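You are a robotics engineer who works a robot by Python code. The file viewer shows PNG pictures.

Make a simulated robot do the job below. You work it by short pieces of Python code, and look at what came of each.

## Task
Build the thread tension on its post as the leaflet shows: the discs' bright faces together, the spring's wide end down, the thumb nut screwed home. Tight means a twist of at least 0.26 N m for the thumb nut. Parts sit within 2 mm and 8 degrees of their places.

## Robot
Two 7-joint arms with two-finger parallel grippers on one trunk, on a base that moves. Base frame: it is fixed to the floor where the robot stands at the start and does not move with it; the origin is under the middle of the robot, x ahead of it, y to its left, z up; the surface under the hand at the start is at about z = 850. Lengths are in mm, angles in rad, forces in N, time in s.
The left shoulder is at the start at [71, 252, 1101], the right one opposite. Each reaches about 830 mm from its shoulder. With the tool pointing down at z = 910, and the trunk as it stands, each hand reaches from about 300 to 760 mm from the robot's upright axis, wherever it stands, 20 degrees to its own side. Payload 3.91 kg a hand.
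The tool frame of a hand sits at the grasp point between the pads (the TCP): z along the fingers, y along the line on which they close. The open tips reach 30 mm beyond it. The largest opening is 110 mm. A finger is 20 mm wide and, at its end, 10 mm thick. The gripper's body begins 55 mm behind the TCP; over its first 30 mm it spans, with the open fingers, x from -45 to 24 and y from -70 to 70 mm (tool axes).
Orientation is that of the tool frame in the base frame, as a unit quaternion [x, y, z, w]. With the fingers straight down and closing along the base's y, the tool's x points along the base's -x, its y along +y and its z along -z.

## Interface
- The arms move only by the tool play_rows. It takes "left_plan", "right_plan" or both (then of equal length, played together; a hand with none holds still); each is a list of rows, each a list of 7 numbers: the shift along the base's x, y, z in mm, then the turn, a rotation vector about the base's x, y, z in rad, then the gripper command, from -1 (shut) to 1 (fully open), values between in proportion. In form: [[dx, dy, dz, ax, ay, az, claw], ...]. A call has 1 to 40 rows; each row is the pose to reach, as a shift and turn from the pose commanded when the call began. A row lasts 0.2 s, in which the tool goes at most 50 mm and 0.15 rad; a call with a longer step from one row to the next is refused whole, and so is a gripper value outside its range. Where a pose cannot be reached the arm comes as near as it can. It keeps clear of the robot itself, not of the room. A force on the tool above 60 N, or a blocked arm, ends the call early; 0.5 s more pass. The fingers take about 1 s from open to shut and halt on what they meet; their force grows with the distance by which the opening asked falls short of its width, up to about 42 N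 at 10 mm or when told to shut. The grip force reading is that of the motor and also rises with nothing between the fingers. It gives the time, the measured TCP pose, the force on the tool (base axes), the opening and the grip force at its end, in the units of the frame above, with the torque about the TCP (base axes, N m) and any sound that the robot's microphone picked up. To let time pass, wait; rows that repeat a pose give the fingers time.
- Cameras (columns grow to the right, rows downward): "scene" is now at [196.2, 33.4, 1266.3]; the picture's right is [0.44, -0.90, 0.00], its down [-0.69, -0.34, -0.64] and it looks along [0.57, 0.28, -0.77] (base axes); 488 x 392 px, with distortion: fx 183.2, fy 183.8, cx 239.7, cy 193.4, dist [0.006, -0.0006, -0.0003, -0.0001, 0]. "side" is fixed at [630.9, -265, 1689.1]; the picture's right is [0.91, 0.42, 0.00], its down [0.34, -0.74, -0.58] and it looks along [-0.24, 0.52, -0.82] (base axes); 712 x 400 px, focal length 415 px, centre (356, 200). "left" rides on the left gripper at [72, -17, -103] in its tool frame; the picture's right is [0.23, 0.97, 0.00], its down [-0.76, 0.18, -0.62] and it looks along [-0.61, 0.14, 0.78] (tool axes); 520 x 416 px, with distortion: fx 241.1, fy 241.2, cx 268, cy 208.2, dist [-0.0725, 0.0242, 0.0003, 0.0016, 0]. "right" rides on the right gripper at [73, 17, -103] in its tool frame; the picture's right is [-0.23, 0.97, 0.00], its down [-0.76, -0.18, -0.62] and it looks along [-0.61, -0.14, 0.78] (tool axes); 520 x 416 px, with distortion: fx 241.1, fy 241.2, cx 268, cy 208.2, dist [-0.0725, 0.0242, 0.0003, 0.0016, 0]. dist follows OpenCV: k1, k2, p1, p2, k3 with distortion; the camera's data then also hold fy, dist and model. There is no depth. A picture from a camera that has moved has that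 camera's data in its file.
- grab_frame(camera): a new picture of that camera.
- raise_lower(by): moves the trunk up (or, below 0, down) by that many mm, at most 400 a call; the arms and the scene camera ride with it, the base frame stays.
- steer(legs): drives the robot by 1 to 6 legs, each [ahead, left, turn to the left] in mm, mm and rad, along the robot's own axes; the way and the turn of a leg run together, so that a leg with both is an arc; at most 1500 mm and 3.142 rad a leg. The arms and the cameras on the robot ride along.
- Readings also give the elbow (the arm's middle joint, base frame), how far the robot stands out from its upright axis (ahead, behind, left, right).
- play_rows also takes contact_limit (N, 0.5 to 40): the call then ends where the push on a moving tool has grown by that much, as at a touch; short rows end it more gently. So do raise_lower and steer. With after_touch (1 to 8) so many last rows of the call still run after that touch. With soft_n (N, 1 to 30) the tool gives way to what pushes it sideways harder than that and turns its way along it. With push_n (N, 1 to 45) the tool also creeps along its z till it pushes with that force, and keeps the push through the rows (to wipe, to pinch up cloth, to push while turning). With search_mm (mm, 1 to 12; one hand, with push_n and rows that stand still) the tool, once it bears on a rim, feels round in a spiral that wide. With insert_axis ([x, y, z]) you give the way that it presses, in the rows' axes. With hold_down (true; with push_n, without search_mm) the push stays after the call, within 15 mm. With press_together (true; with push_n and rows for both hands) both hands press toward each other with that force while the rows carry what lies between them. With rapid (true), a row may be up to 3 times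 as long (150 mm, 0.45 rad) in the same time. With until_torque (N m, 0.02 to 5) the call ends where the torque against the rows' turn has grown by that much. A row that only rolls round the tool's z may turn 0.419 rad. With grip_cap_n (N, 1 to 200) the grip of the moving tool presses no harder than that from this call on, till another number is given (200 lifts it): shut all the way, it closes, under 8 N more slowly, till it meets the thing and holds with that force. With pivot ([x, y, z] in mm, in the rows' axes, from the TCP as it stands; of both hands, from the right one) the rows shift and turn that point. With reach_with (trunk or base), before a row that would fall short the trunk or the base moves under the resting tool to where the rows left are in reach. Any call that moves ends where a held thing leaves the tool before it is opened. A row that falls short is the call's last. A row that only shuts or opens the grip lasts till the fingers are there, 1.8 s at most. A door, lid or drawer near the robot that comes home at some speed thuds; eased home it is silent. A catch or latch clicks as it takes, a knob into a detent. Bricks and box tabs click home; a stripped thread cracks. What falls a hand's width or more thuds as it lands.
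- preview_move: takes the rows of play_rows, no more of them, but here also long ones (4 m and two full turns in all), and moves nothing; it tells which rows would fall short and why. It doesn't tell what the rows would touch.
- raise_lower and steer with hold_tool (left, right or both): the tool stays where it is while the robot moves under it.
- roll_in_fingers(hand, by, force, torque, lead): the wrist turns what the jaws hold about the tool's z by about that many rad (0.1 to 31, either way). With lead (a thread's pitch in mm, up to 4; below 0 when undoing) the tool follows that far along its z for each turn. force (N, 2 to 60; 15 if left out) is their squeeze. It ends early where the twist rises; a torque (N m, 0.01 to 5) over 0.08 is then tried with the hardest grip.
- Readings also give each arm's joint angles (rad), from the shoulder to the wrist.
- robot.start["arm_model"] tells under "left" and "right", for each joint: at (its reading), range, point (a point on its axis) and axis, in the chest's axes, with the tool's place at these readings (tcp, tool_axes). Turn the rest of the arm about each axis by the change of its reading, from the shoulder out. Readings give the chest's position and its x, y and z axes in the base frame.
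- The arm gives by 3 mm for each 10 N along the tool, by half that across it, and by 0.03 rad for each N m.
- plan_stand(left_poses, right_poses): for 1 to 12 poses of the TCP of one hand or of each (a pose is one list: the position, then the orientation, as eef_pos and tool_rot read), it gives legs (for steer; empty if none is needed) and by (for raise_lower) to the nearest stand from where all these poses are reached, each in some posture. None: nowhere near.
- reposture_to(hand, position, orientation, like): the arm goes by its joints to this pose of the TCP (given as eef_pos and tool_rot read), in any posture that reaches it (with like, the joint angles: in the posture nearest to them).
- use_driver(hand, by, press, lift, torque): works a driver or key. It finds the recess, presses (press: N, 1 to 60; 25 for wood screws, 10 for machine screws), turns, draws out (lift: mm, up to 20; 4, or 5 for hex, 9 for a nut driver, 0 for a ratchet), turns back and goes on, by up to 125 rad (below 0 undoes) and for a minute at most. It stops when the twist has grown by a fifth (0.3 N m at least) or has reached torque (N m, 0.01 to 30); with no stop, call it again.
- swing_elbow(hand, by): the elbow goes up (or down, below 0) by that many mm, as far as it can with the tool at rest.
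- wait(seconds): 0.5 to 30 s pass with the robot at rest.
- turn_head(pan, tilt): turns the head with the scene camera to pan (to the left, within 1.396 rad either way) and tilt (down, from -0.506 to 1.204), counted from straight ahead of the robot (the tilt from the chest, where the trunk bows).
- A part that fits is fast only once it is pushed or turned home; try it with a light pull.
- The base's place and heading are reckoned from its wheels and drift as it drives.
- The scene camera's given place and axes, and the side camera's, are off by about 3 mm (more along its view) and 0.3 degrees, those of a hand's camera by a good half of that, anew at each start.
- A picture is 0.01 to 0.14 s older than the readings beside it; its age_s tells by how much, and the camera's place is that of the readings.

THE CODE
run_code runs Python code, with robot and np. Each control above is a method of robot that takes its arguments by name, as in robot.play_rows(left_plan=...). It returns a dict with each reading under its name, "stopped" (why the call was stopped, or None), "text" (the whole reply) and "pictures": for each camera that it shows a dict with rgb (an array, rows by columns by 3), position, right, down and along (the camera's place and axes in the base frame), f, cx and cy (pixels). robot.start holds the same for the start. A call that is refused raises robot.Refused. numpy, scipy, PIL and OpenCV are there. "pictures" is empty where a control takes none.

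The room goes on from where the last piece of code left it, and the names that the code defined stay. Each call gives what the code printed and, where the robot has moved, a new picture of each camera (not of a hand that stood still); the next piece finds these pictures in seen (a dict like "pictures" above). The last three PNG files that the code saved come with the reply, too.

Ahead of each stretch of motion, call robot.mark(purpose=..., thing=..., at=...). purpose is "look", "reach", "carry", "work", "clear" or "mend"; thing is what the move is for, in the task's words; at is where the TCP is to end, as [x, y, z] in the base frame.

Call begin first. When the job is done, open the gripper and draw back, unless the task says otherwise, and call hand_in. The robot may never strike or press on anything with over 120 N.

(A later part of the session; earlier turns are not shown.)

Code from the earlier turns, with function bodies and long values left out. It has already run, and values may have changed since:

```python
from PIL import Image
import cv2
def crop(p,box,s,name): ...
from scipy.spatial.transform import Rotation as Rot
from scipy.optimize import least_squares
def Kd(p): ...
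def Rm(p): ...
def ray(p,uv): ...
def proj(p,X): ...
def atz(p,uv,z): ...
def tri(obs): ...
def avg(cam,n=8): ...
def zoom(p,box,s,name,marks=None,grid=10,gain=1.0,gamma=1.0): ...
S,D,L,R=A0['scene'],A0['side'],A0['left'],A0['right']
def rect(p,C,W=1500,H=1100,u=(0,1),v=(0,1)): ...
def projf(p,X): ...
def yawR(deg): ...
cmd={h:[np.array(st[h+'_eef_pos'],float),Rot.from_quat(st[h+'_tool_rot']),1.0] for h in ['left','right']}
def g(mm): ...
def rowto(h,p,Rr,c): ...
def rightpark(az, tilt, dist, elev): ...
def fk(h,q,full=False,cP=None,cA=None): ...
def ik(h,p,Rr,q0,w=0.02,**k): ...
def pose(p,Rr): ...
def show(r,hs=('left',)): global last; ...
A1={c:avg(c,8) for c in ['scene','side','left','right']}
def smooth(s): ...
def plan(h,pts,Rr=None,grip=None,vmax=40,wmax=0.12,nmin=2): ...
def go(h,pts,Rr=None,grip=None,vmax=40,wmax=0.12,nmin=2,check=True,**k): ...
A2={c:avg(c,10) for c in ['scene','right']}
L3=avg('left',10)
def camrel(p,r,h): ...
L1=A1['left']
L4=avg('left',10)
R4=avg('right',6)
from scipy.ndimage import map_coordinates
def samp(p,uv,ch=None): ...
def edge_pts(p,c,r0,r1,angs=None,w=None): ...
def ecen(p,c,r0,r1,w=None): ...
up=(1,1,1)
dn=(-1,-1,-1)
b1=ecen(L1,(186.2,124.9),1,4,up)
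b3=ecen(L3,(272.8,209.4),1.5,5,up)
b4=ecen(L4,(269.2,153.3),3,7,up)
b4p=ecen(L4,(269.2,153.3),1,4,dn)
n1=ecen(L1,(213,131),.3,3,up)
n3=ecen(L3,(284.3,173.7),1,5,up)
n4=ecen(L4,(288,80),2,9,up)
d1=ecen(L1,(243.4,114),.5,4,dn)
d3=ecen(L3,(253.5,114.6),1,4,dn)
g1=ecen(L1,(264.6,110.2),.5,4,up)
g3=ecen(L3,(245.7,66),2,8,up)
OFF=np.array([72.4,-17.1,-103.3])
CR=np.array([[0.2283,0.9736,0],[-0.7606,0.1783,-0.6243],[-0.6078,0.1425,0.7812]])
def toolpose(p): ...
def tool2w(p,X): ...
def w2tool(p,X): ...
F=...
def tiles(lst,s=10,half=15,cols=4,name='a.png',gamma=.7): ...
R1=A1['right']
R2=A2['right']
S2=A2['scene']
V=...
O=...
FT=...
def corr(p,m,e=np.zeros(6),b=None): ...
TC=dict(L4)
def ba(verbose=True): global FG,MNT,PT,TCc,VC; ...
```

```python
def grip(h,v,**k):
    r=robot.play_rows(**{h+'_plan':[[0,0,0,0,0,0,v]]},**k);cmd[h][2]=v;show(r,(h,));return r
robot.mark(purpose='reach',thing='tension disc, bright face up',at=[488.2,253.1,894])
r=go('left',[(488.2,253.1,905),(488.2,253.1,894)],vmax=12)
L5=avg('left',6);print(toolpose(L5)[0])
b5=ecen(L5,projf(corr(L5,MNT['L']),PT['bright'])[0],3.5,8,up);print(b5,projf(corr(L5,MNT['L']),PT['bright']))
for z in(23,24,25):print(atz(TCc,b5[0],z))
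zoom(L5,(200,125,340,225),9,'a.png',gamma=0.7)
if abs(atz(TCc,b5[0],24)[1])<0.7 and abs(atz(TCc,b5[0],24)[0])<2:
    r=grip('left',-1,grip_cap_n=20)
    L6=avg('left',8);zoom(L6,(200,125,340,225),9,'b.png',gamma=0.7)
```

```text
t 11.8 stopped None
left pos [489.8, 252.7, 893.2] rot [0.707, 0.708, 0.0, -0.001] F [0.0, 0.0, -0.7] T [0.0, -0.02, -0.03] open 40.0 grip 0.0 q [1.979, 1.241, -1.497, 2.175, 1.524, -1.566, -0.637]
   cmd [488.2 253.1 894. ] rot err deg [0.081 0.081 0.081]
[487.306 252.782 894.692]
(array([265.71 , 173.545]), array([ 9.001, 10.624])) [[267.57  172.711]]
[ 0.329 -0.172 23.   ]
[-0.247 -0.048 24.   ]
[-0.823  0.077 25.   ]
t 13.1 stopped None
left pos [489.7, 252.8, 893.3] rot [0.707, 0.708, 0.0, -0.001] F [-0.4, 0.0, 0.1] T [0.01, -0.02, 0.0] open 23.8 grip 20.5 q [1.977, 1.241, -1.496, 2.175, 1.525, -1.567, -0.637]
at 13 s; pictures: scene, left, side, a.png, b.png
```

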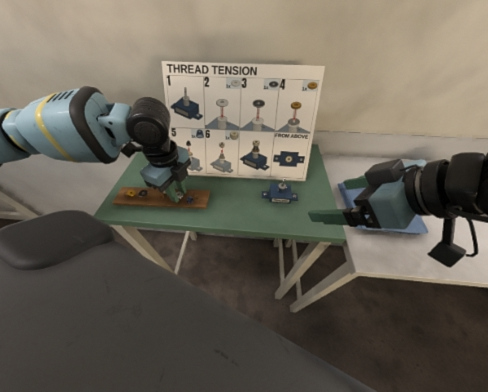

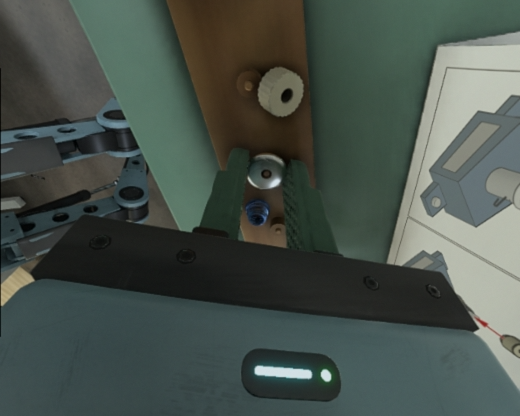

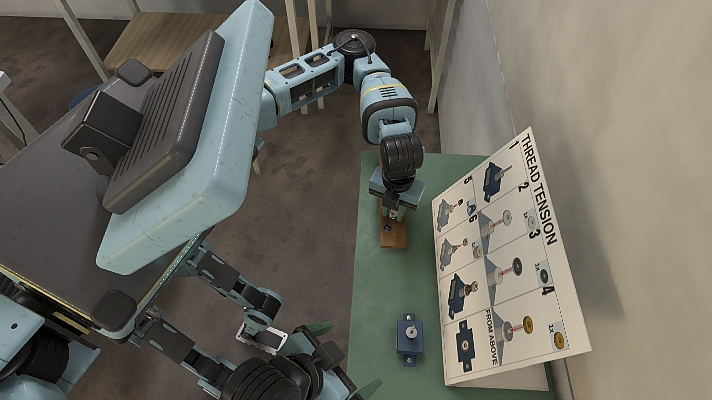

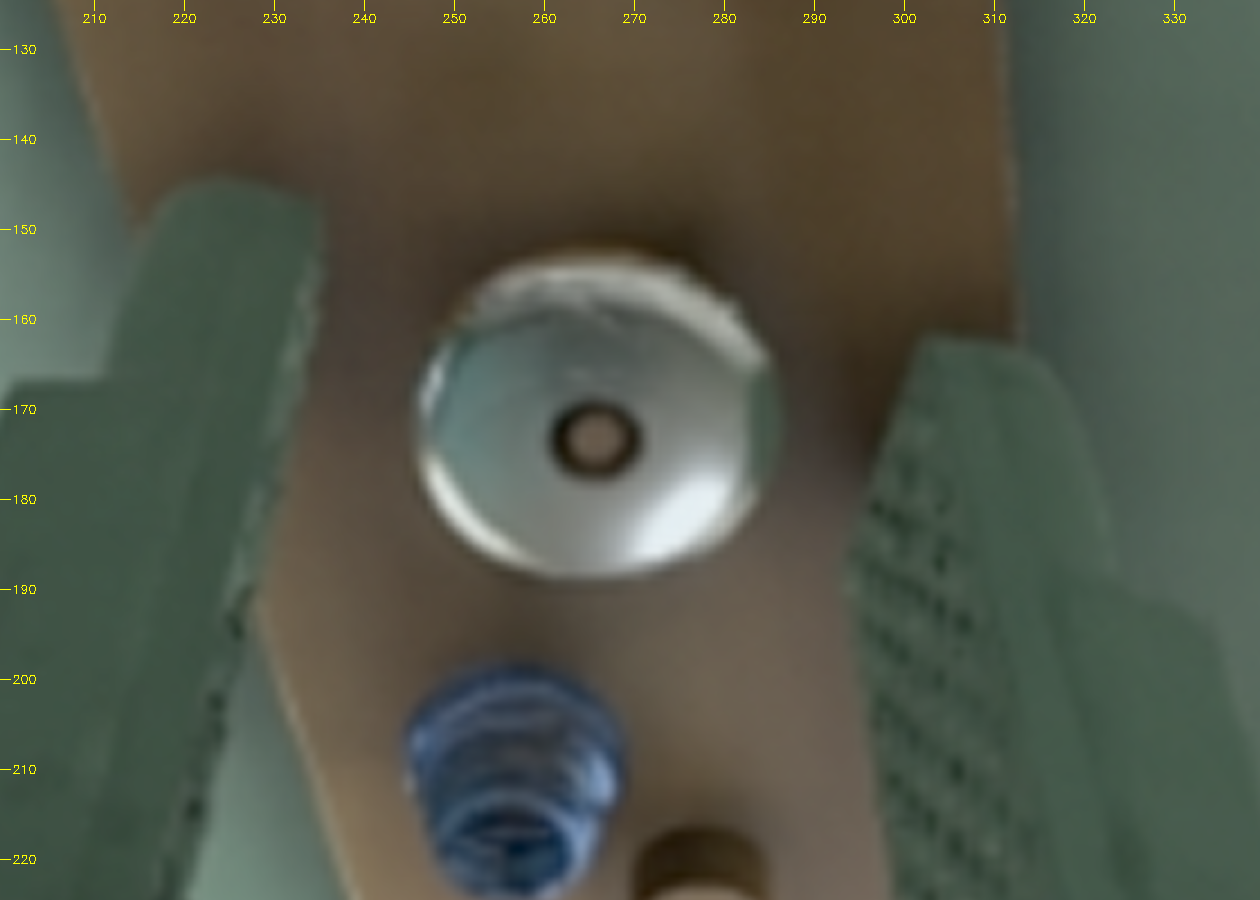

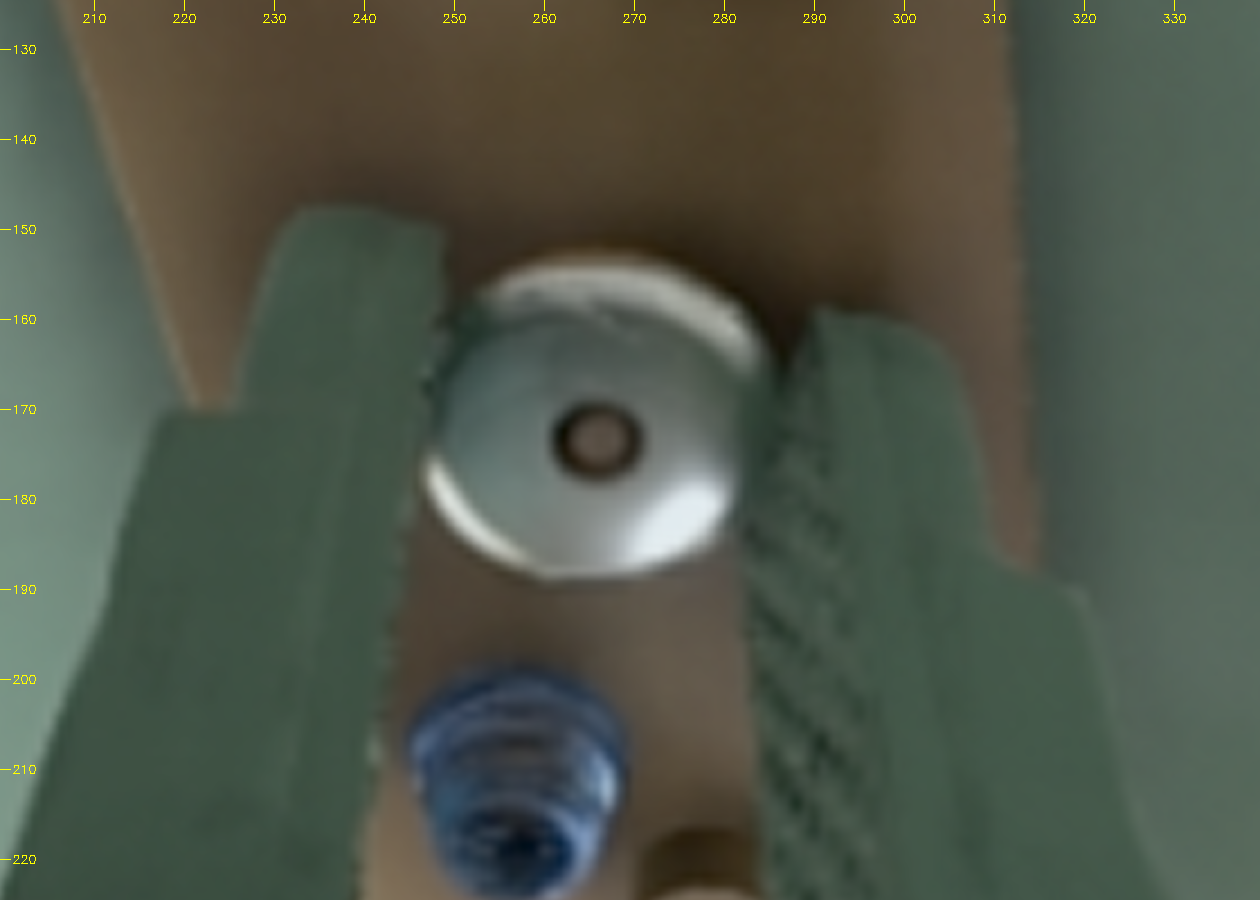

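```python
robot.mark(purpose='carry',thing='tension disc, bright face up',at=[623.2,0.3,924])
r=go('left',[(488.2,253.1,960),(488.2,253.1,1010),(620,6,1020),(623.2,0.3,986)])
L7=avg('left',10);R7=avg('right',10);print(toolpose(L7)[0],R7['position'],R2['position'])
c=corr(L7,MNT['L'])
zoom(L7,(200,85,340,205),8,'a.png',gamma=0.7,marks=projf(c,[PT['pbase'],PT['ptop'],PT['scrL']]))
Image.fromarray(zoom(R7,(210,115,310,225),9,None,gamma=.8)[::-1,::-1]).save('b.png')
```

```text
t 16.3 stopped None
left pos [624.2, 0.1, 985.4] rot [0.707, 0.708, 0.0, -0.001] F [0.2, -0.4, 0.4] T [0.01, -0.02, 0.0] open 23.8 grip 20.3 q [2.15, 0.346, -1.449, 1.468, 1.62, -1.723, -0.44]
   cmd [623.2   0.3 986. ] rot err deg [0.081 0.081 0.081]
[622.764   0.532 985.583] [ 476.1 -226.  1037.8] [ 476.3 -226.3 1037.3]
at 16 s; pictures: scene, left, side, a.png, b.png
```

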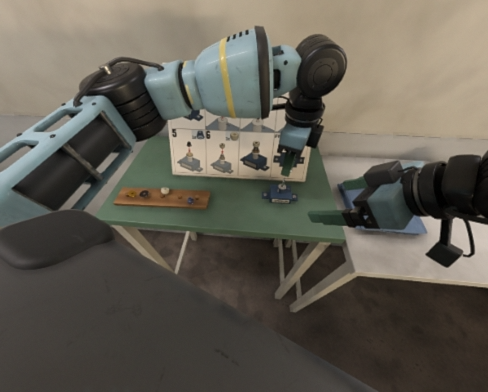

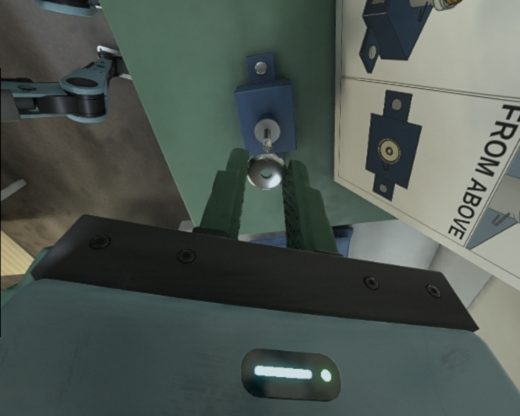

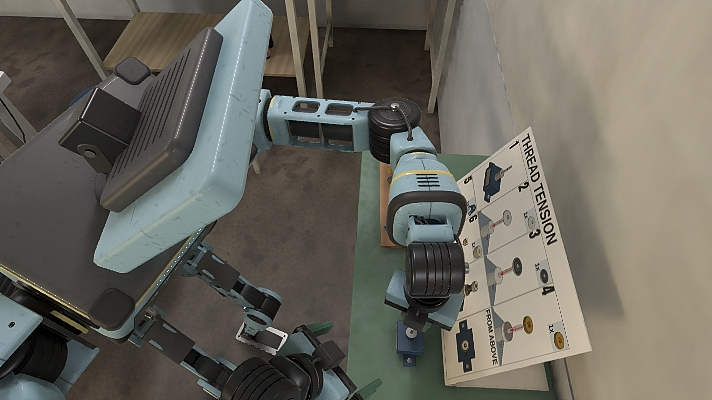

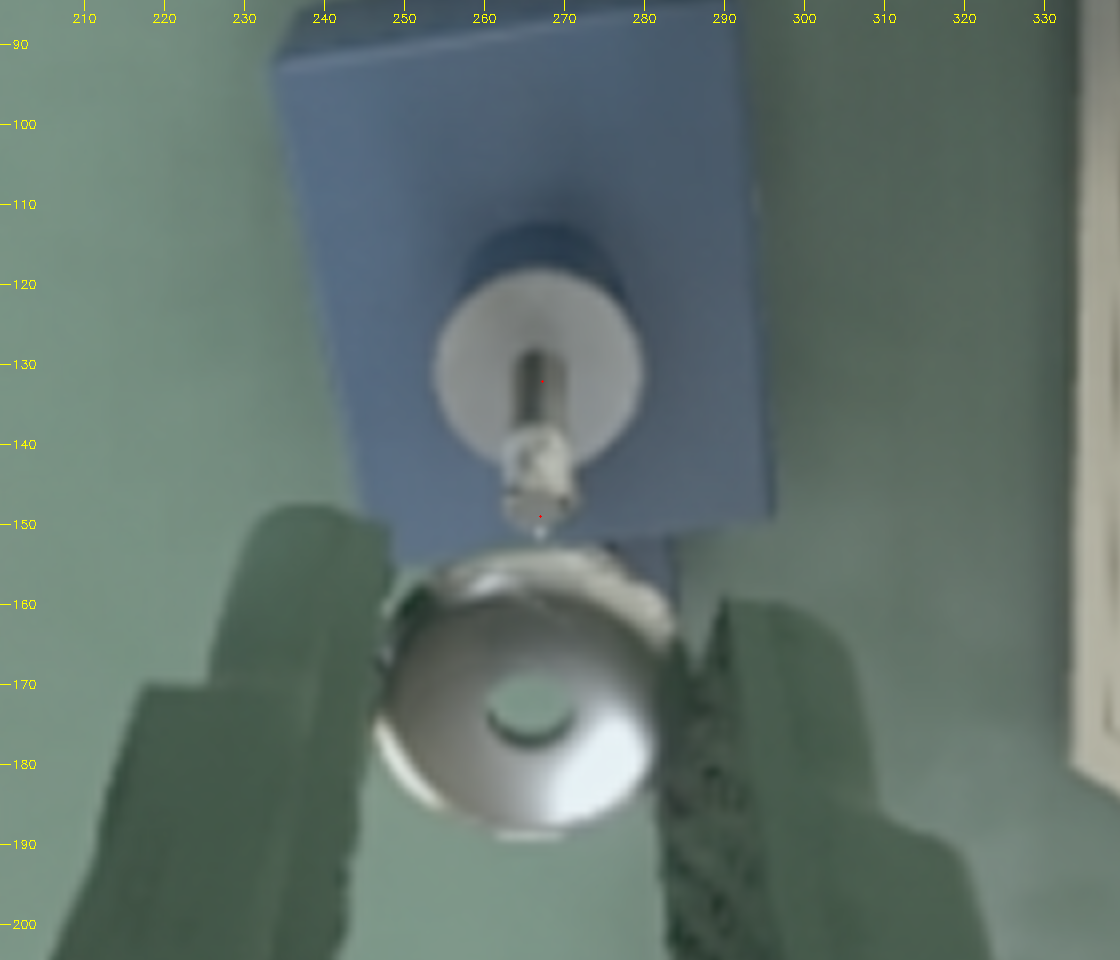

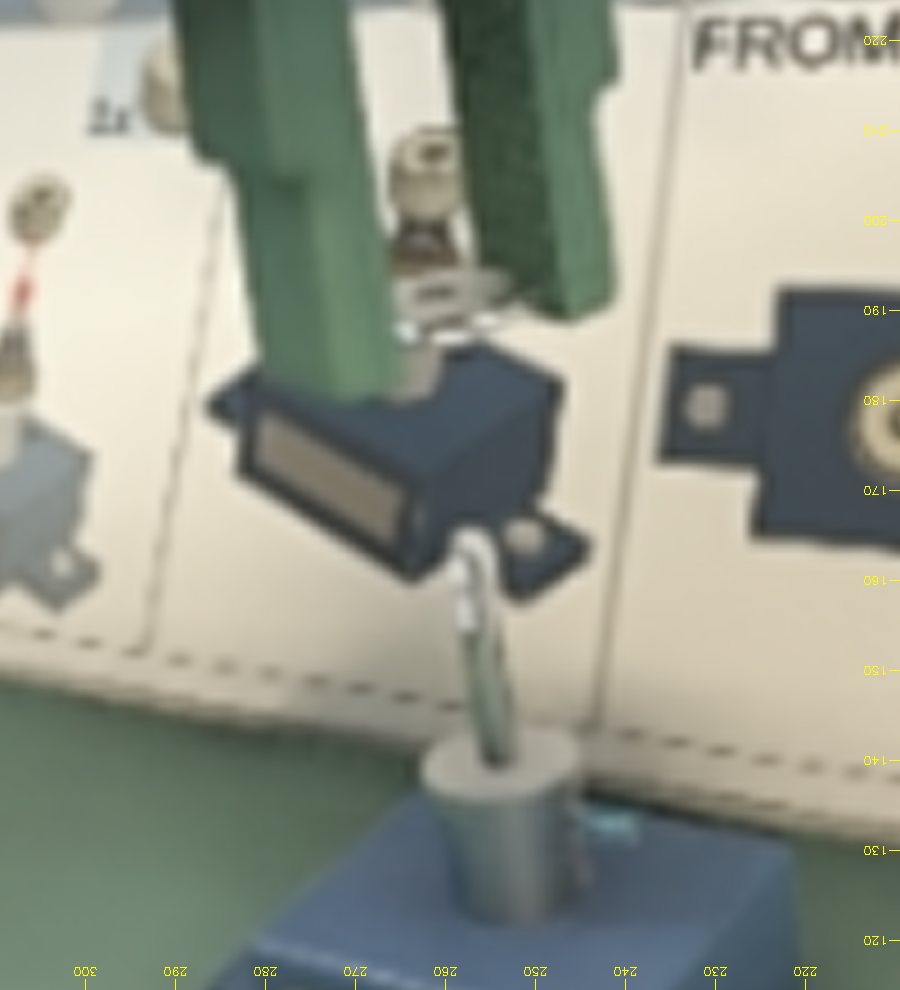

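```python
def circfit(c,p,X,r,span=2.0,angs=None,n=(0,0,1),w=None,fixr=False,it=3):
    """fit a circle (normal n, through the plane of X) to picture edges; c = camera, p = picture"""
    n=np.array(n,float);n/=np.linalg.norm(n);a=np.cross([0,1,0],n);a/=np.linalg.norm(a);b=np.cross(n,a)
    t=np.radians(np.arange(0,360,6) if angs is None else np.array(angs));d=np.cos(t)[:,None]*a+np.sin(t)[:,None]*b
    X=np.array(X,float)
    for i in range(it):
        rr=np.arange(r-span,r+span,0.03);P_=X+d[:,None]*rr[None,:,None]
        v=samp(p,projf(c,P_.reshape(-1,3)).reshape(len(t),-1,2));gr=np.gradient(v,axis=1)
        s=np.linalg.norm(gr,axis=2) if w is None else gr@np.array(w,float)
        re=rr[s.argmax(1)];xy=np.stack([re*np.cos(t),re*np.sin(t)],1);E=X+d*re[:,None]
        so=least_squares(lambda x:np.linalg.norm(xy-x[:2],axis=1)-(r if fixr else x[2]),[0,0,r],loss='cauchy',f_scale=.15)
        X=X+a*so.x[0]+b*so.x[1]; r=r if fixr else so.x[2]
    return X,r,np.median(np.abs(so.fun)),projf(c,E)
cL=corr(L7,MNT['L']);cR=corr(R7,MNT['R'])
fL=circfit(cL,L7,PT['pbase'],10.5,angs=np.arange(-55,236,5));print(fL[:3],projf(cL,fL[0]))
fR=circfit(cR,R7,PT['pbase'],10.5,span=2,angs=np.r_[np.arange(120,300,5),np.arange(-30,30,5)]);print(fR[:3],projf(cR,fR[0]))
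h6=ecen(L6,(266,173.5),3.5,8,up);print(h6)
i1=zoom(L7,(245,110,290,185),14,None,marks=np.vstack([fL[3],h6[0]]),grid=5)
i2=zoom(R7,(235,128,280,203),14,None,marks=fR[3],grid=5)
Image.fromarray(np.hstack([i1,i2])).save('a.png')
```

```text
(array([622.622,   1.119, 894.603]), np.float64(10.566224777665111), np.float64(0.04415380968176663)) [[266.796 131.279]]
(array([623.533,   0.388, 894.603]), np.float64(10.721607092535606), np.float64(0.11125871638594464)) [[253.932 140.091]]
(array([265.91 , 173.703]), array([ 9.156, 10.605]))
at 16 s; pictures: a.png
```

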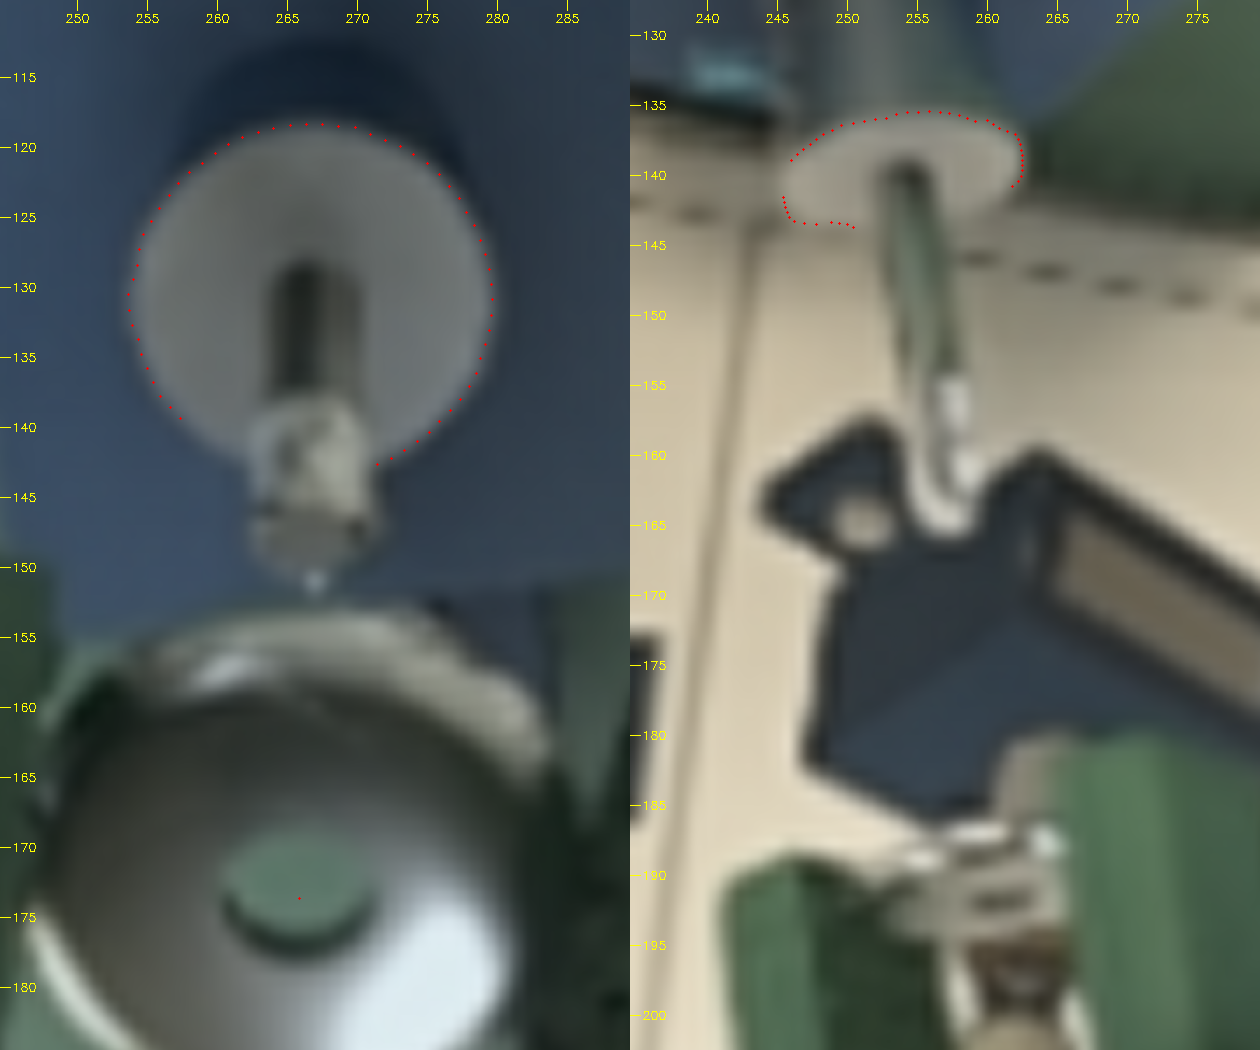

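```python
V['L7']=(L7,'L',1);V['R7']=(R7,'R',1);V['L5']=(L5,'L',1)
O['pbase'].update(L7=(266.8,131.28),R7=(254.0,140.0));O['ptop'].update(L7=(266.8,148.5),R7=(257.2,164.9))
s7=ecen(L7,(261.5,67.5),3,8,dn);print(s7);O['scrL']['L7']=s7[0]
O['scrR']['R7']=(218.9,105.6)
O['hole7']={'L7':(265.85,173.5),'R7':(261.0,192.0)}
O['bright']['L5']=b5[0];O['nut']['L5']=ecen(L5,(286.5,96),2,10,up)[0];print(O['nut']['L5'])
O['pinN']['L5']=ecen(L5,(247.5,86.5),2,6,dn)[0];print(O['pinN']['L5'])
ba()
for k in('pbase','ptop','hole7'):print(k,tri([(VC[v],np.array(O[k][v])) for v in('L7','R7')]))
cl=VC['L7'];print('hole in tool',TCc['position']+Rm(TCc).T@(Rm(cl)@(PT['hole7']-cl['position'])))
cl=VC['L5'];print('hole in tool',TCc['position']+Rm(TCc).T@(Rm(cl)@(PT['bright']-cl['position'])))
```

```text
(array([260.394,  67.565]), array([11.66 , 12.553]))
[285.818  94.754]
[247.284  85.2  ]
cost 40.125930121563144 144
[[ 0.293 -0.053  0.656  0.    -0.001 -0.004]
 [-0.425  1.548  1.047 -0.004  0.001  0.003]
 [ 1.29  -0.594  1.575 -0.001  0.001 -0.002]
 [ 2.652  0.716  2.184 -0.002 -0.001 -0.001]] [ 0.168 -1.228 -0.001] [-0.466  0.478 -0.187]
S0 [ 0.062  0.131 -0.068] [ 0.013 -0.002  0.021] 0.39
D [ 0.001 -0.043 -0.047] [-0.019 -0.004 -0.017] 0.25
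L0 [ 0.109 -0.265  0.104] [-0.026 -0.012 -0.038] 0.36
R0 [-0.169  0.136  0.047] [0.013 0.02  0.052] 0.91
L1 [0.25  0.276 0.244] [ 0.019 -0.05   0.043] 0.45
R1 [ 0.157 -0.302 -0.201] [-0.049 -0.001 -0.022] 0.66
S2 [-0.05  -0.138  0.062] [-0.022 -0.002 -0.004] 0.3
R2 [-0.141  0.13   0.311] [ 0.039 -0.007 -0.027] 0.47
L3 [-0.402  0.256 -0.112] [0.03  0.031 0.021] 0.24
L4 [-0.274 -0.539 -0.181] [-0.012  0.004 -0.002] 1.07
L7 [ 0.082 -0.199  0.054] [-0.015 -0.007  0.001] 0.1
R7 [-0.177  0.116 -0.062] [0.003 0.012 0.016] 0.21
L5 [ 0.604  0.399 -0.139] [ 0.019 -0.02   0.013] 0.1
bright [487.891 253.048 870.367] [0.356 0.446 0.782]
dark [448.585 344.843 870.163] [0.424 0.462 0.93 ]
gold [435.714 377.634 868.067] [0.435 0.473 0.945]
nut [486.907 299.772 874.756] [0.363 0.424 0.841]
pinN [468.048 298.442 868.911] [0.363 0.446 0.979]
pinS [507.307 207.073 869.057] [0.447 0.619 0.947]
pbase [622.836   0.791 894.604] [0.455 0.56  0.799]
ptop [623.03   0.54 926.98] [0.447 0.569 0.786]
scrL [607.602  40.07  855.736] [0.469 0.543 0.963]
scrR [637.732 -38.817 857.378] [0.621 0.689 0.915]
c1 [492.036 168.435 858.511] [0.418 0.496 0.786]
leafL [556.107 337.146 855.092] [0.508 0.47  0.917]
leafR [712.933 -53.087 854.042] [1.251 0.923 1.237]
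hole7 [622.902  -0.156 961.057] [0.461 0.663 0.859]
pbase (array([622.736,   0.798, 894.375]), [array([-0., -0.]), array([-0.,  0.])])
ptop (array([623.105,   0.548, 927.124]), [array([0., 0.]), array([ 0., -0.])])
hole7 (array([622.909,  -0.16 , 961.06 ]), [array([0., 0.]), array([ 0., -0.])])
hole in tool [-0.511  0.114 24.6  ]
hole in tool [-0.224  0.023 24.167]
at 16 s; pictures: none, as the robot has not moved
```

```python
r=go('left',[(623.2,0.9,956.3)],vmax=20)
L8=avg('left',10);R8=avg('right',10);print(toolpose(L8)[0])
def locate(p,obs,cam='L'):
    """camera pose from known points, with the readings as prior"""
    X=np.array([PT[k] if isinstance(k,str) else k for k,_ in obs]);U=np.array([u for _,u in obs])
    s=least_squares(lambda e:np.r_[((projf(corr(p,MNT[cam],e),X)-U)/.15).ravel(),e/[.5,.5,.5,.0012,.0012,.0012]],np.zeros(6),x_scale='jac')
    return corr(p,MNT[cam],s.x)
def c2tool(cl,X): return TCc['position']+((np.array(X)-cl['position'])@Rm(cl).T)@Rm(TCc)
def tool2c(cl,X): return cl['position']+((np.array(X)-TCc['position'])@Rm(TCc).T)@Rm(cl)
def locpost(p):
    c=corr(p,MNT['L']);s=ecen(p,projf(c,PT['scrL'])[0],4,10,dn)[0]
    return locate(p,[('scrL',s)])
c8=locpost(L8);print('tcp',tool2c(c8,[0,0,0]),'hole',tool2c(c8,[-.4,.1,24.4]),'post in tool',c2tool(c8,PT['ptop']))
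f=circfit(c8,L8,PT['pbase'],10.57,angs=np.arange(0,181,5));print(f[:3])
i1=zoom(L8,(243,120,288,195),14,None,marks=projf(c8,[PT['ptop'],PT['pbase']]),grid=5)
i2=zoom(R8,(235,120,280,195),14,None,marks=projf(VC['R7'],[PT['ptop'],PT['pbase'],PT['ptop']+[0,0,4.4]]),grid=5)
Image.fromarray(np.hstack([i1,i2])).save('a.png')
```

```text
t 17.3 stopped None
left pos [623.8, -0.3, 955.3] rot [0.707, 0.708, 0.0, -0.001] F [0.0, -0.9, 0.5] T [0.02, -0.01, 0.01] open 23.8 grip 20.0 q [2.101, 0.356, -1.466, 1.491, 1.578, -1.682, -0.431]
   cmd [623.2   0.9 956.3] rot err deg [0.081 0.081 0.081]
[623.285   0.365 957.249]
tcp [621.931   0.71  957.145] hole [621.952   0.36  932.744] post in tool [-0.231  1.196 30.161]
(array([623.029,   0.363, 894.604]), np.float64(10.662434779278696), np.float64(0.04432476875877711))
at 17 s; pictures: scene, left, side, a.png
```

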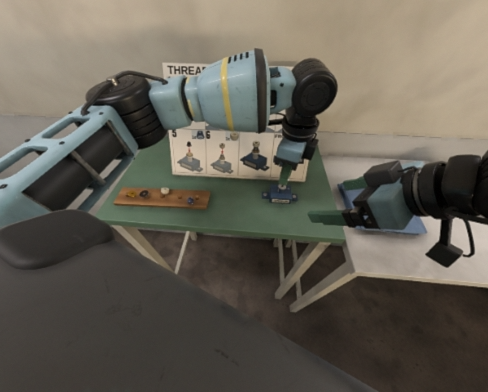

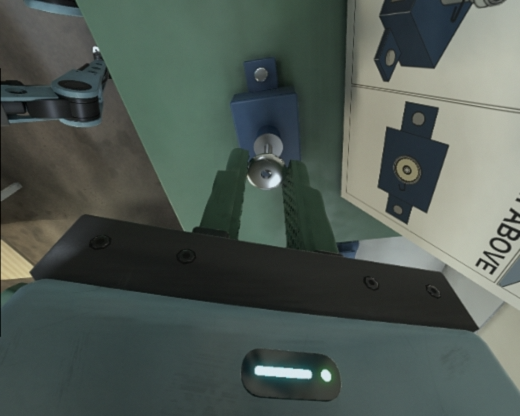

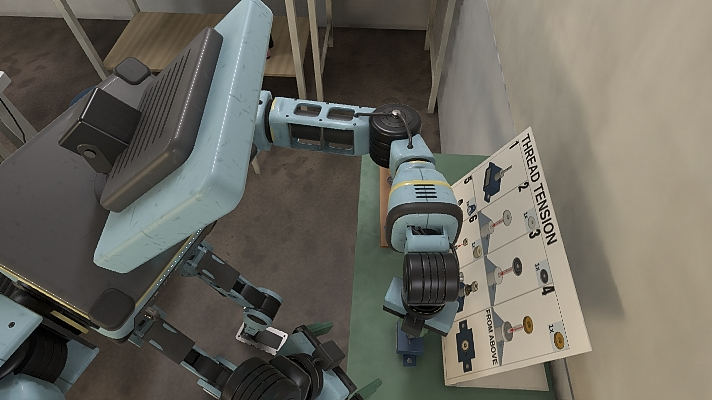

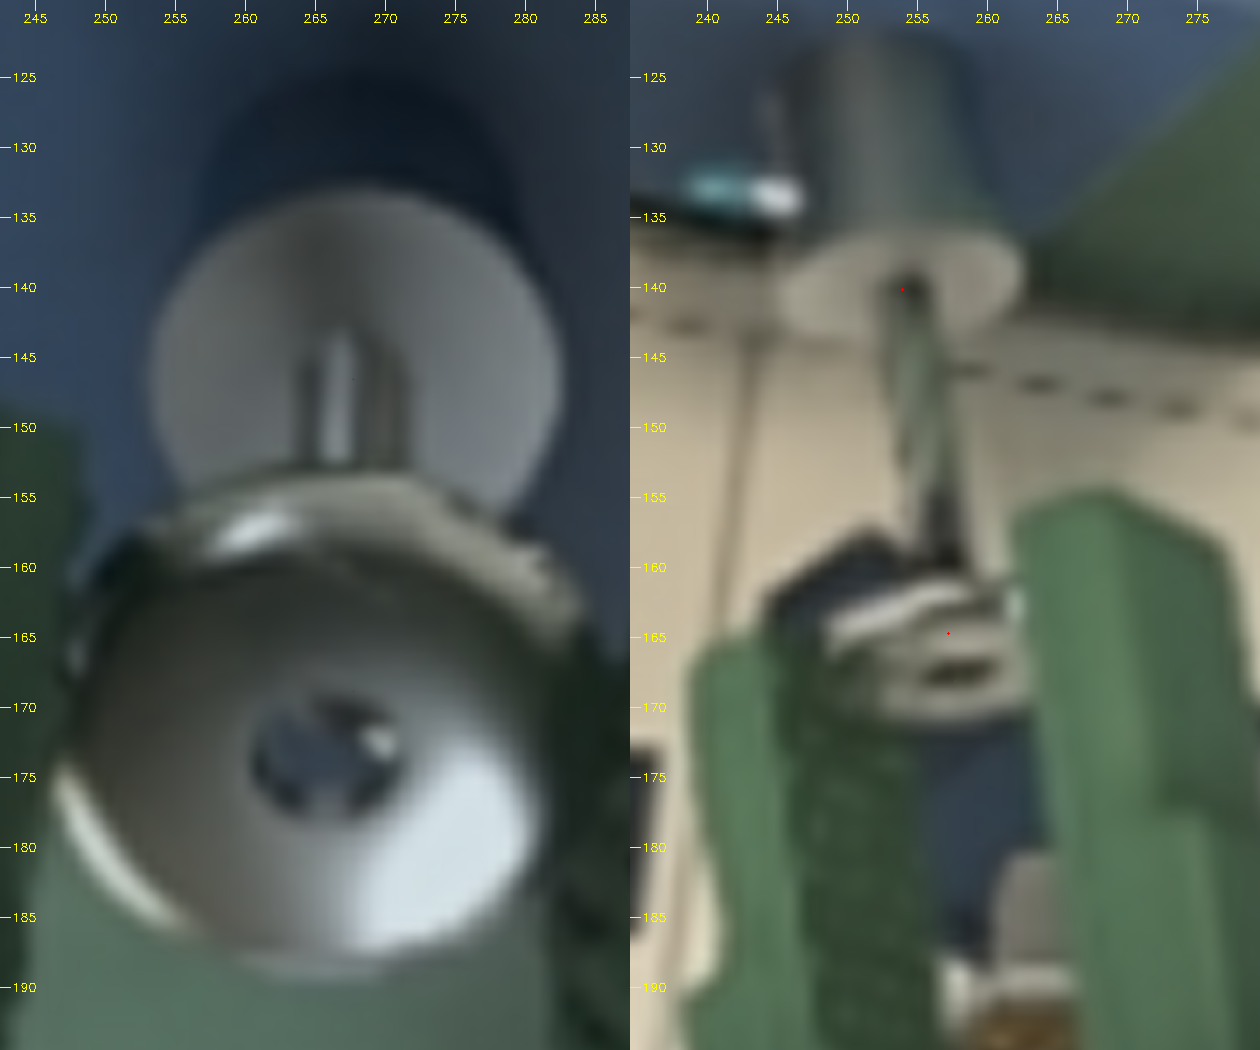

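```python
def shiftR(p,ref=None,box=(205,85,295,135)):
    ref=R7 if ref is None else ref;x0,y0,x1,y1=box
    a=cv2.cvtColor(ref['rgb'],cv2.COLOR_RGB2GRAY)[y0:y1,x0:x1].astype(np.float32);b=cv2.cvtColor(p['rgb'],cv2.COLOR_RGB2GRAY).astype(np.float32)
    W=np.array([[1,0,x0],[0,1,y0]],np.float32);cc,W=cv2.findTransformECC(a,b,W,cv2.MOTION_TRANSLATION,(3,100,1e-6),None,3)
    return W[:,2]-[x0,y0]
sh=shiftR(R8);print(sh)
def locpost(p,flange=True,angs=np.arange(0,181,5)):
    c=corr(p,MNT['L']);obs=[('scrL',ecen(p,projf(c,PT['scrL'])[0],4,10,dn)[0])];c=locate(p,obs)
    if flange:
        f=circfit(c,p,PT['pbase'],10.57,angs=angs,fixr=True);obs.append(('pbase',projf(c,f[0])[0]));c=locate(p,obs)
    print('resid',[(projf(c,PT[k])[0]-u).round(2) for k,u in obs],obs)
    return c
c8=locpost(L8);print('hole',tool2c(c8,[-.4,.1,24.4]),'post in tool',c2tool(c8,PT['ptop']),projf(c8,PT['ptop']))
hr=ecen(R8,(257.8,167.6),.3,4,up);print(hr)
print(tri([(c8,np.array((265.85,173.5))),(VC['R7'],hr[0]-sh)]))
print(ecen(R7,(261,192),.3,4,up))
```

```text
[0.019 0.113]
resid [array([-0.02,  0.08]), array([-0.06, -0.13])] [('scrL', array([260.46 ,  74.169])), ('pbase', array([267.898, 147.053]))]
hole [621.878   0.339 932.177] post in tool [-0.209  1.267 29.594] [[267.845 169.343]]
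(array([258.093, 167.565]), array([2.072, 5.071]))
(array([621.961,  -0.277, 931.04 ]), [array([-0.1, -0. ]), array([-0.,  0.])])
(array([260.705, 190.063]), array([5.342, 7.288]))
at 17 s; pictures: none, as the robot has not moved
```

```python
def rowsgo(h,offs,gr=None,**k):
    gv=cmd[h][2] if gr is None else gr
    r=robot.play_rows(**{h+'_plan':[list(map(float,o))+[0,0,0,gv] for o in offs]},**k)
    cmd[h][0]=cmd[h][0]+np.array(offs[-1]);cmd[h][2]=gv
    if r['stopped']: cmd[h][0][2]=r[h+'_eef_pos'][2]; print(r['text'])
    show(r,(h,));return r
r=rowsgo('left',[(1.1,.6,-.5),(1.1,.6,-1.5)]+[(1.1,.6,-z) for z in (3,4.5,6,8,11,15,19,23,27,30,32)],contact_limit=3)
def look(name='a.png',gamma=.8):
    Lx=avg('left',8);Rx=avg('right',8)
    i1=zoom(Lx,(235,130,300,205),11,None,grid=5,gamma=gamma)
    i2=zoom(Rx,(225,118,290,193),11,None,grid=5,gamma=gamma)[::-1,::-1]
    Image.fromarray(np.hstack([i1,i2])).save(name);return Lx,Rx
L9,R9=look()
```

```text
t 20.4 stopped None
left pos [623.3, 1.6, 922.7] rot [0.707, 0.708, 0.0, -0.001] F [0.6, -0.3, 0.2] T [0.01, -0.02, -0.04] open 23.8 grip 19.3 q [2.047, 0.361, -1.485, 1.497, 1.532, -1.641, -0.435]
at 20 s; pictures: scene, left, side, a.png
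```

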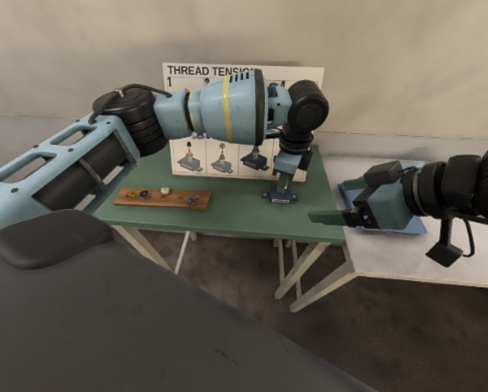

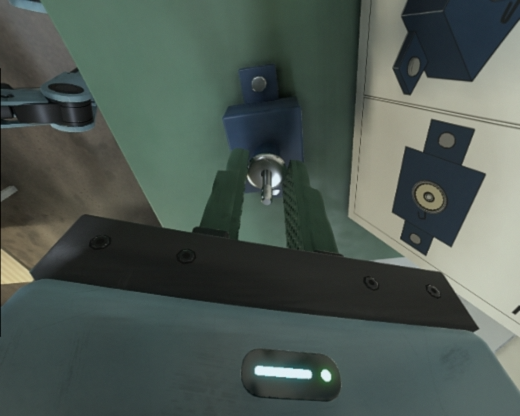

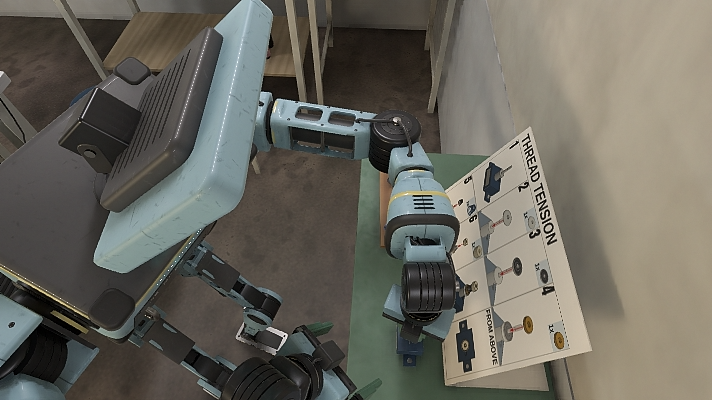

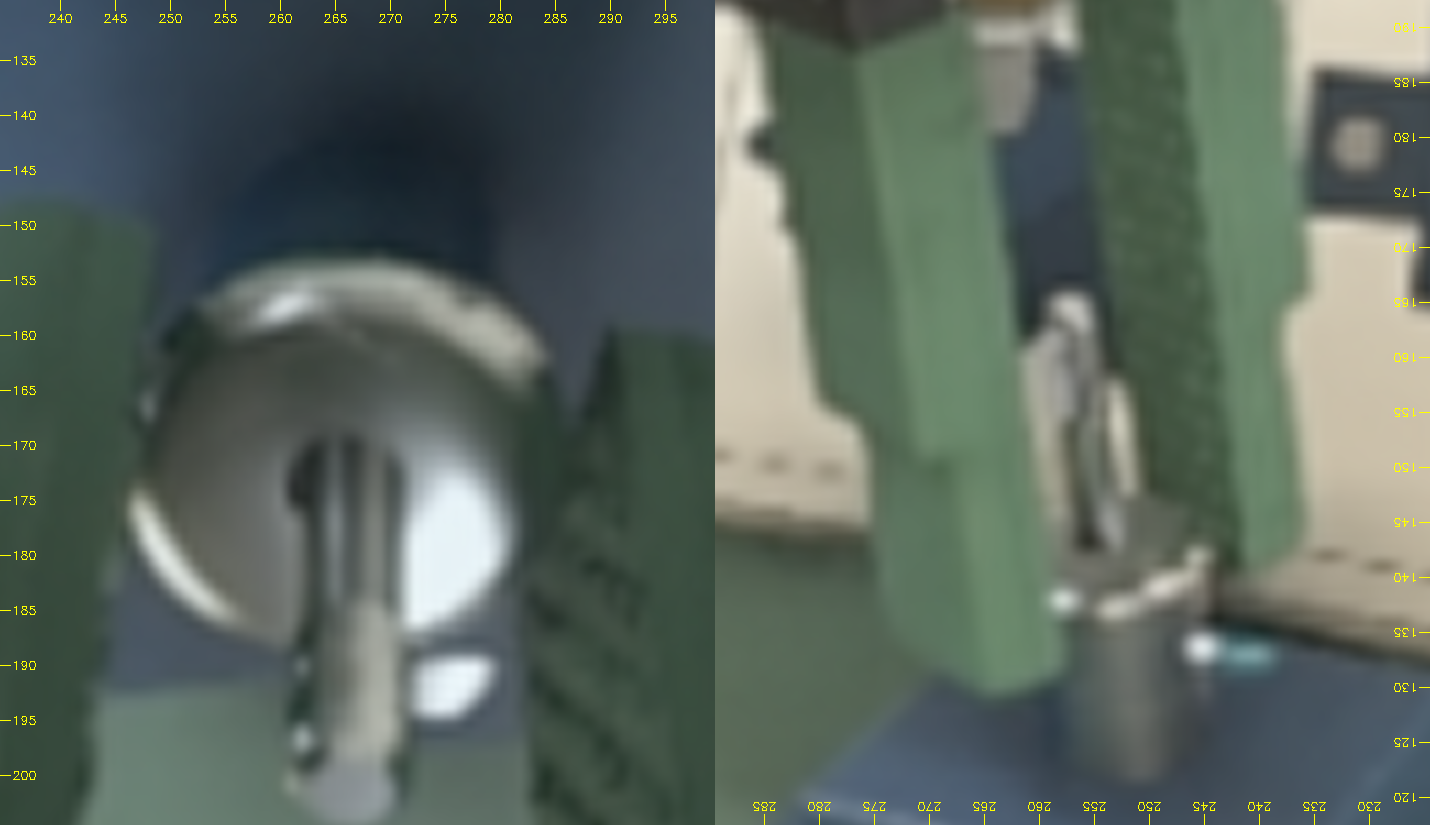

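```python
def path(h,way,Rr=None,grip=None,vmax=42,wmax=0.12,rot=(0,1),rad=35,end_slow=True):
    """straight legs through way points with rounded corners; eased at both ends"""
    p0,Ra,g0=cmd[h];Rr=Ra if Rr is None else Rr;g1=g0 if grip is None else grip
    W=[p0]+[np.array(w,float) for w in way];B=[W[0]]
    for i in range(1,len(W)-1):
        a=W[i-1]-W[i];b=W[i+1]-W[i];la=np.linalg.norm(a);lb=np.linalg.norm(b)
        A_=W[i]+a/la*min(rad,la/2);C_=W[i]+b/lb*min(rad,lb/2)
        B+=[(1-t)**2*A_+2*t*(1-t)*W[i]+t*t*C_ for t in np.linspace(0,1,20)]
    B=np.array(B+[W[-1]]);sl=np.r_[0,np.cumsum(np.linalg.norm(np.diff(B,axis=0),axis=1)+1e-9)]
    rv=(Rr*Ra.inv()).as_rotvec();n=max(2,int(np.ceil(1.6*sl[-1]/vmax)))
    while True:
        t=np.arange(1,n+1)/n;s=0.6*smooth(t)+0.4*t**3*(10-15*t+6*t*t)
        P_=np.stack([np.interp(s*sl[-1],sl,B[:,k]) for k in range(3)],1)-p0
        sr=smooth(np.clip((t-np.interp(rot[0],np.r_[0,s],np.r_[0,t]))/(np.interp(rot[1],s,t)-np.interp(rot[0],np.r_[0,s],np.r_[0,t])),0,1))
        if np.diff(np.r_[0,sr]).max()*np.linalg.norm(rv)<=wmax and np.linalg.norm(np.diff(P_,axis=0),axis=1).max()<=vmax*1.1: break
        n+=1
    return [list(map(float,np.r_[P_[i],rv*sr[i],g1])) for i in range(n)],[W[-1].copy(),Rr,g1]
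def run(h,rows,end,**k):
    pv=robot.preview_move(**{h+'_plan':rows})['text']
    if 'every row is in reach' not in pv: raise RuntimeError(pv)
    r=robot.play_rows(**{h+'_plan':rows},**k);cmd[h]=end
    if r['stopped']: cmd[h][0]=np.array(r[h+'_eef_pos'],float)
    show(r,(h,));print('   cmd',end[0],'rot err deg',np.degrees((Rot.from_quat(r[h+'_tool_rot'])*end[1].inv()).as_rotvec()),[l for l in r['text'].split('\n') if 'sound' in l or 'heard' in l]);return r
print(cmd['left'][0])
robot.mark(purpose='clear',thing='tension disc, bright face up',at=[624.3,1.5,924.3])
r=grip('left',g(38))
robot.mark(purpose='reach',thing='tension disc, bright face down',at=[448.8,344.6,895])
r=run('left',*path('left',[(624.3,1.5,992),(448.8,344.6,945),(448.8,344.6,895)]))
L10=avg('left',10);R10=avg('right',8)
c=corr(L10,MNT['L']);d10=ecen(L10,projf(c,PT['dark'])[0],1.5,5,dn);print(d10,projf(c,PT['dark']),toolpose(L10)[0])
for z in(24,25,26):print(atz(TCc,d10[0],z))
zoom(L10,(200,75,340,255),6,'a.png',gamma=0.6)
Image.fromarray(zoom(R10,(225,118,290,173),11,None,grid=5)[::-1,::-1]).save('b.png')
```

```text
[624.3   1.5 924.3]
t 21.0 stopped None
left pos [623.7, 1.8, 922.7] rot [0.707, 0.708, 0.0, -0.001] F [0.5, -0.5, -0.4] T [0.04, 0.0, 0.01] open 38.0 grip 0.0 q [2.047, 0.361, -1.485, 1.496, 1.532, -1.641, -0.436]
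t 25.1 stopped None
left pos [449.4, 343.4, 895.2] rot [0.707, 0.708, -0.001, -0.001] F [-0.4, -0.6, 0.0] T [0.0, 0.0, -0.05] open 38.0 grip 0.1 q [1.913, 1.531, -1.449, 2.189, 1.536, -1.536, -0.911]
   cmd [448.8 344.6 895. ] rot err deg [-0.     0.162  0.081] []
(array([266.071, 172.379]), array([ 5.65 , 11.169])) [[265.237 172.941]] [449.    345.045 894.817]
[ 0.621 -0.013 24.   ]
[ 0.052  0.112 25.   ]
[-0.518  0.237 26.   ]
at 25 s; pictures: scene, left, side, a.png, b.png
```

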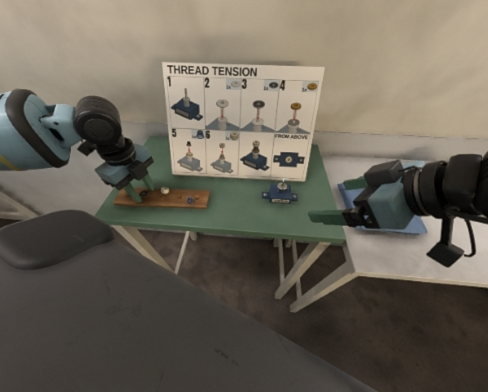

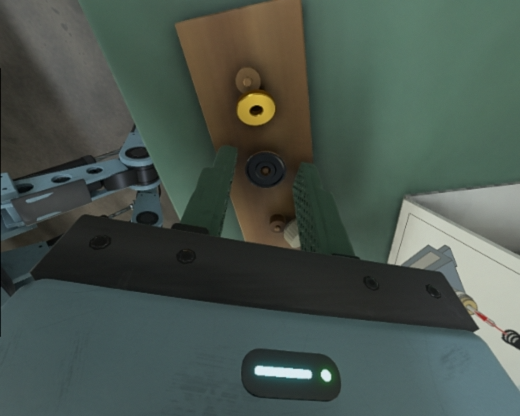

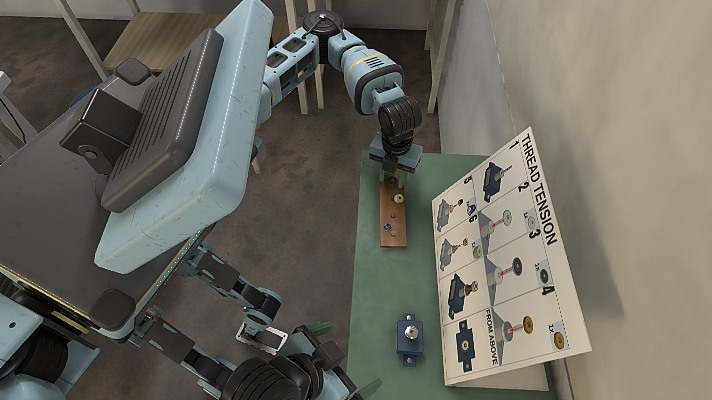

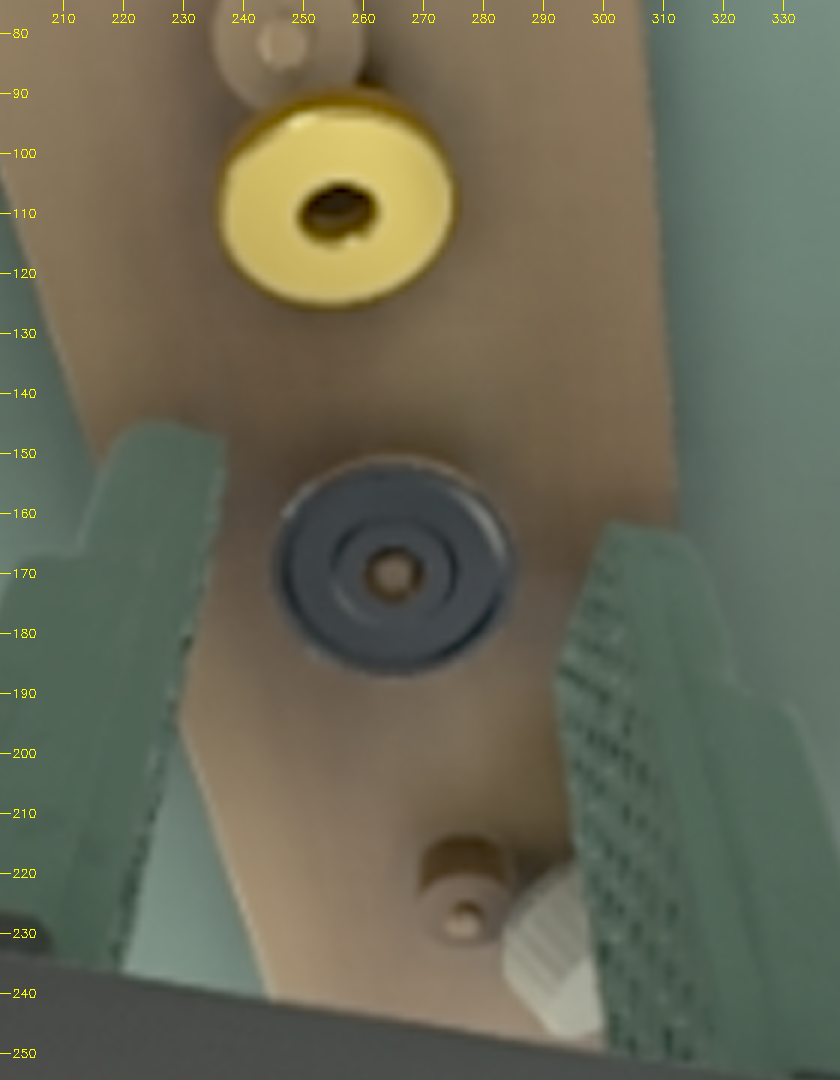

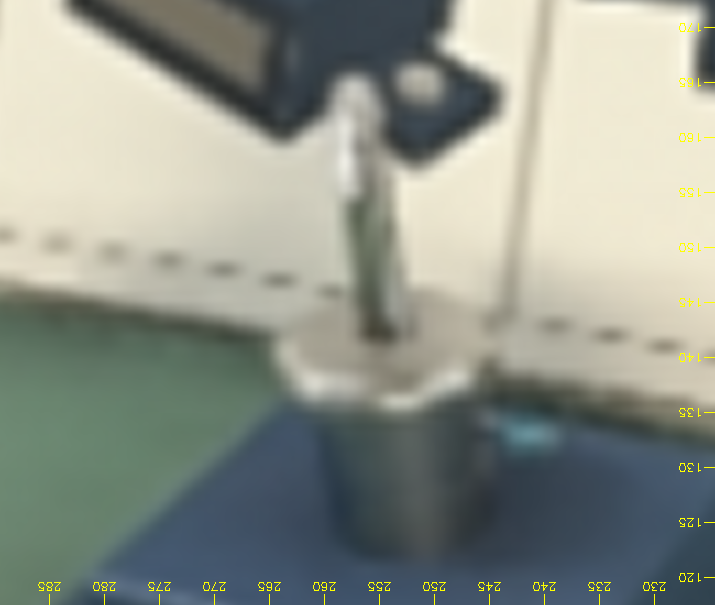

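```python
r=grip('left',-1,grip_cap_n=20)
L11=avg('left',8)
d10=ecen(L10,(265.1,170.1),1.5,4.5,dn);print(d10,atz(TCc,d10[0],24.7))
assert 22<r['left_opening']<25
robot.mark(purpose='carry',thing='tension disc, bright face down',at=[624,-0.5,927])
r=run('left',*path('left',[(448.8,344.6,945),(624,-0.5,1000),(624,-0.5,962)]))
L12,R12=look('b.png',gamma=.6)
zoom(L11,(230,135,310,205),10,'a.png',gamma=0.6)
c12=locpost(L12);print('post in tool',c2tool(c12,PT['ptop']),shiftR(R12))
```

```text
t 26.4 stopped None
left pos [450.2, 345.0, 896.4] rot [0.707, 0.707, -0.001, -0.001] F [0.3, 0.5, 0.2] T [0.0, 0.01, 0.01] open 23.8 grip 20.7 q [1.913, 1.529, -1.449, 2.185, 1.536, -1.534, -0.911]
(array([265.119, 170.227]), array([5.007, 5.568])) [ 1.53  -0.812 24.7  ]
t 30.5 stopped None
left pos [624.9, 1.1, 961.1] rot [0.707, 0.708, -0.001, -0.001] F [-0.1, 0.9, -0.2] T [-0.01, 0.01, 0.0] open 23.7 grip 20.6 q [2.105, 0.351, -1.456, 1.48, 1.581, -1.696, -0.438]
   cmd [624.   -0.5 962. ] rot err deg [-0.     0.162  0.081] []
resid [array([ 0.6 , -0.47]), array([-0.72,  0.6 ])] [('scrL', array([258.935,  72.228])), ('pbase', array([267.606, 141.049]))]
post in tool [ 0.168  0.456 37.834] [-0.008  0.043]
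at 30 s; pictures: scene, left, side, b.png, a.png
```

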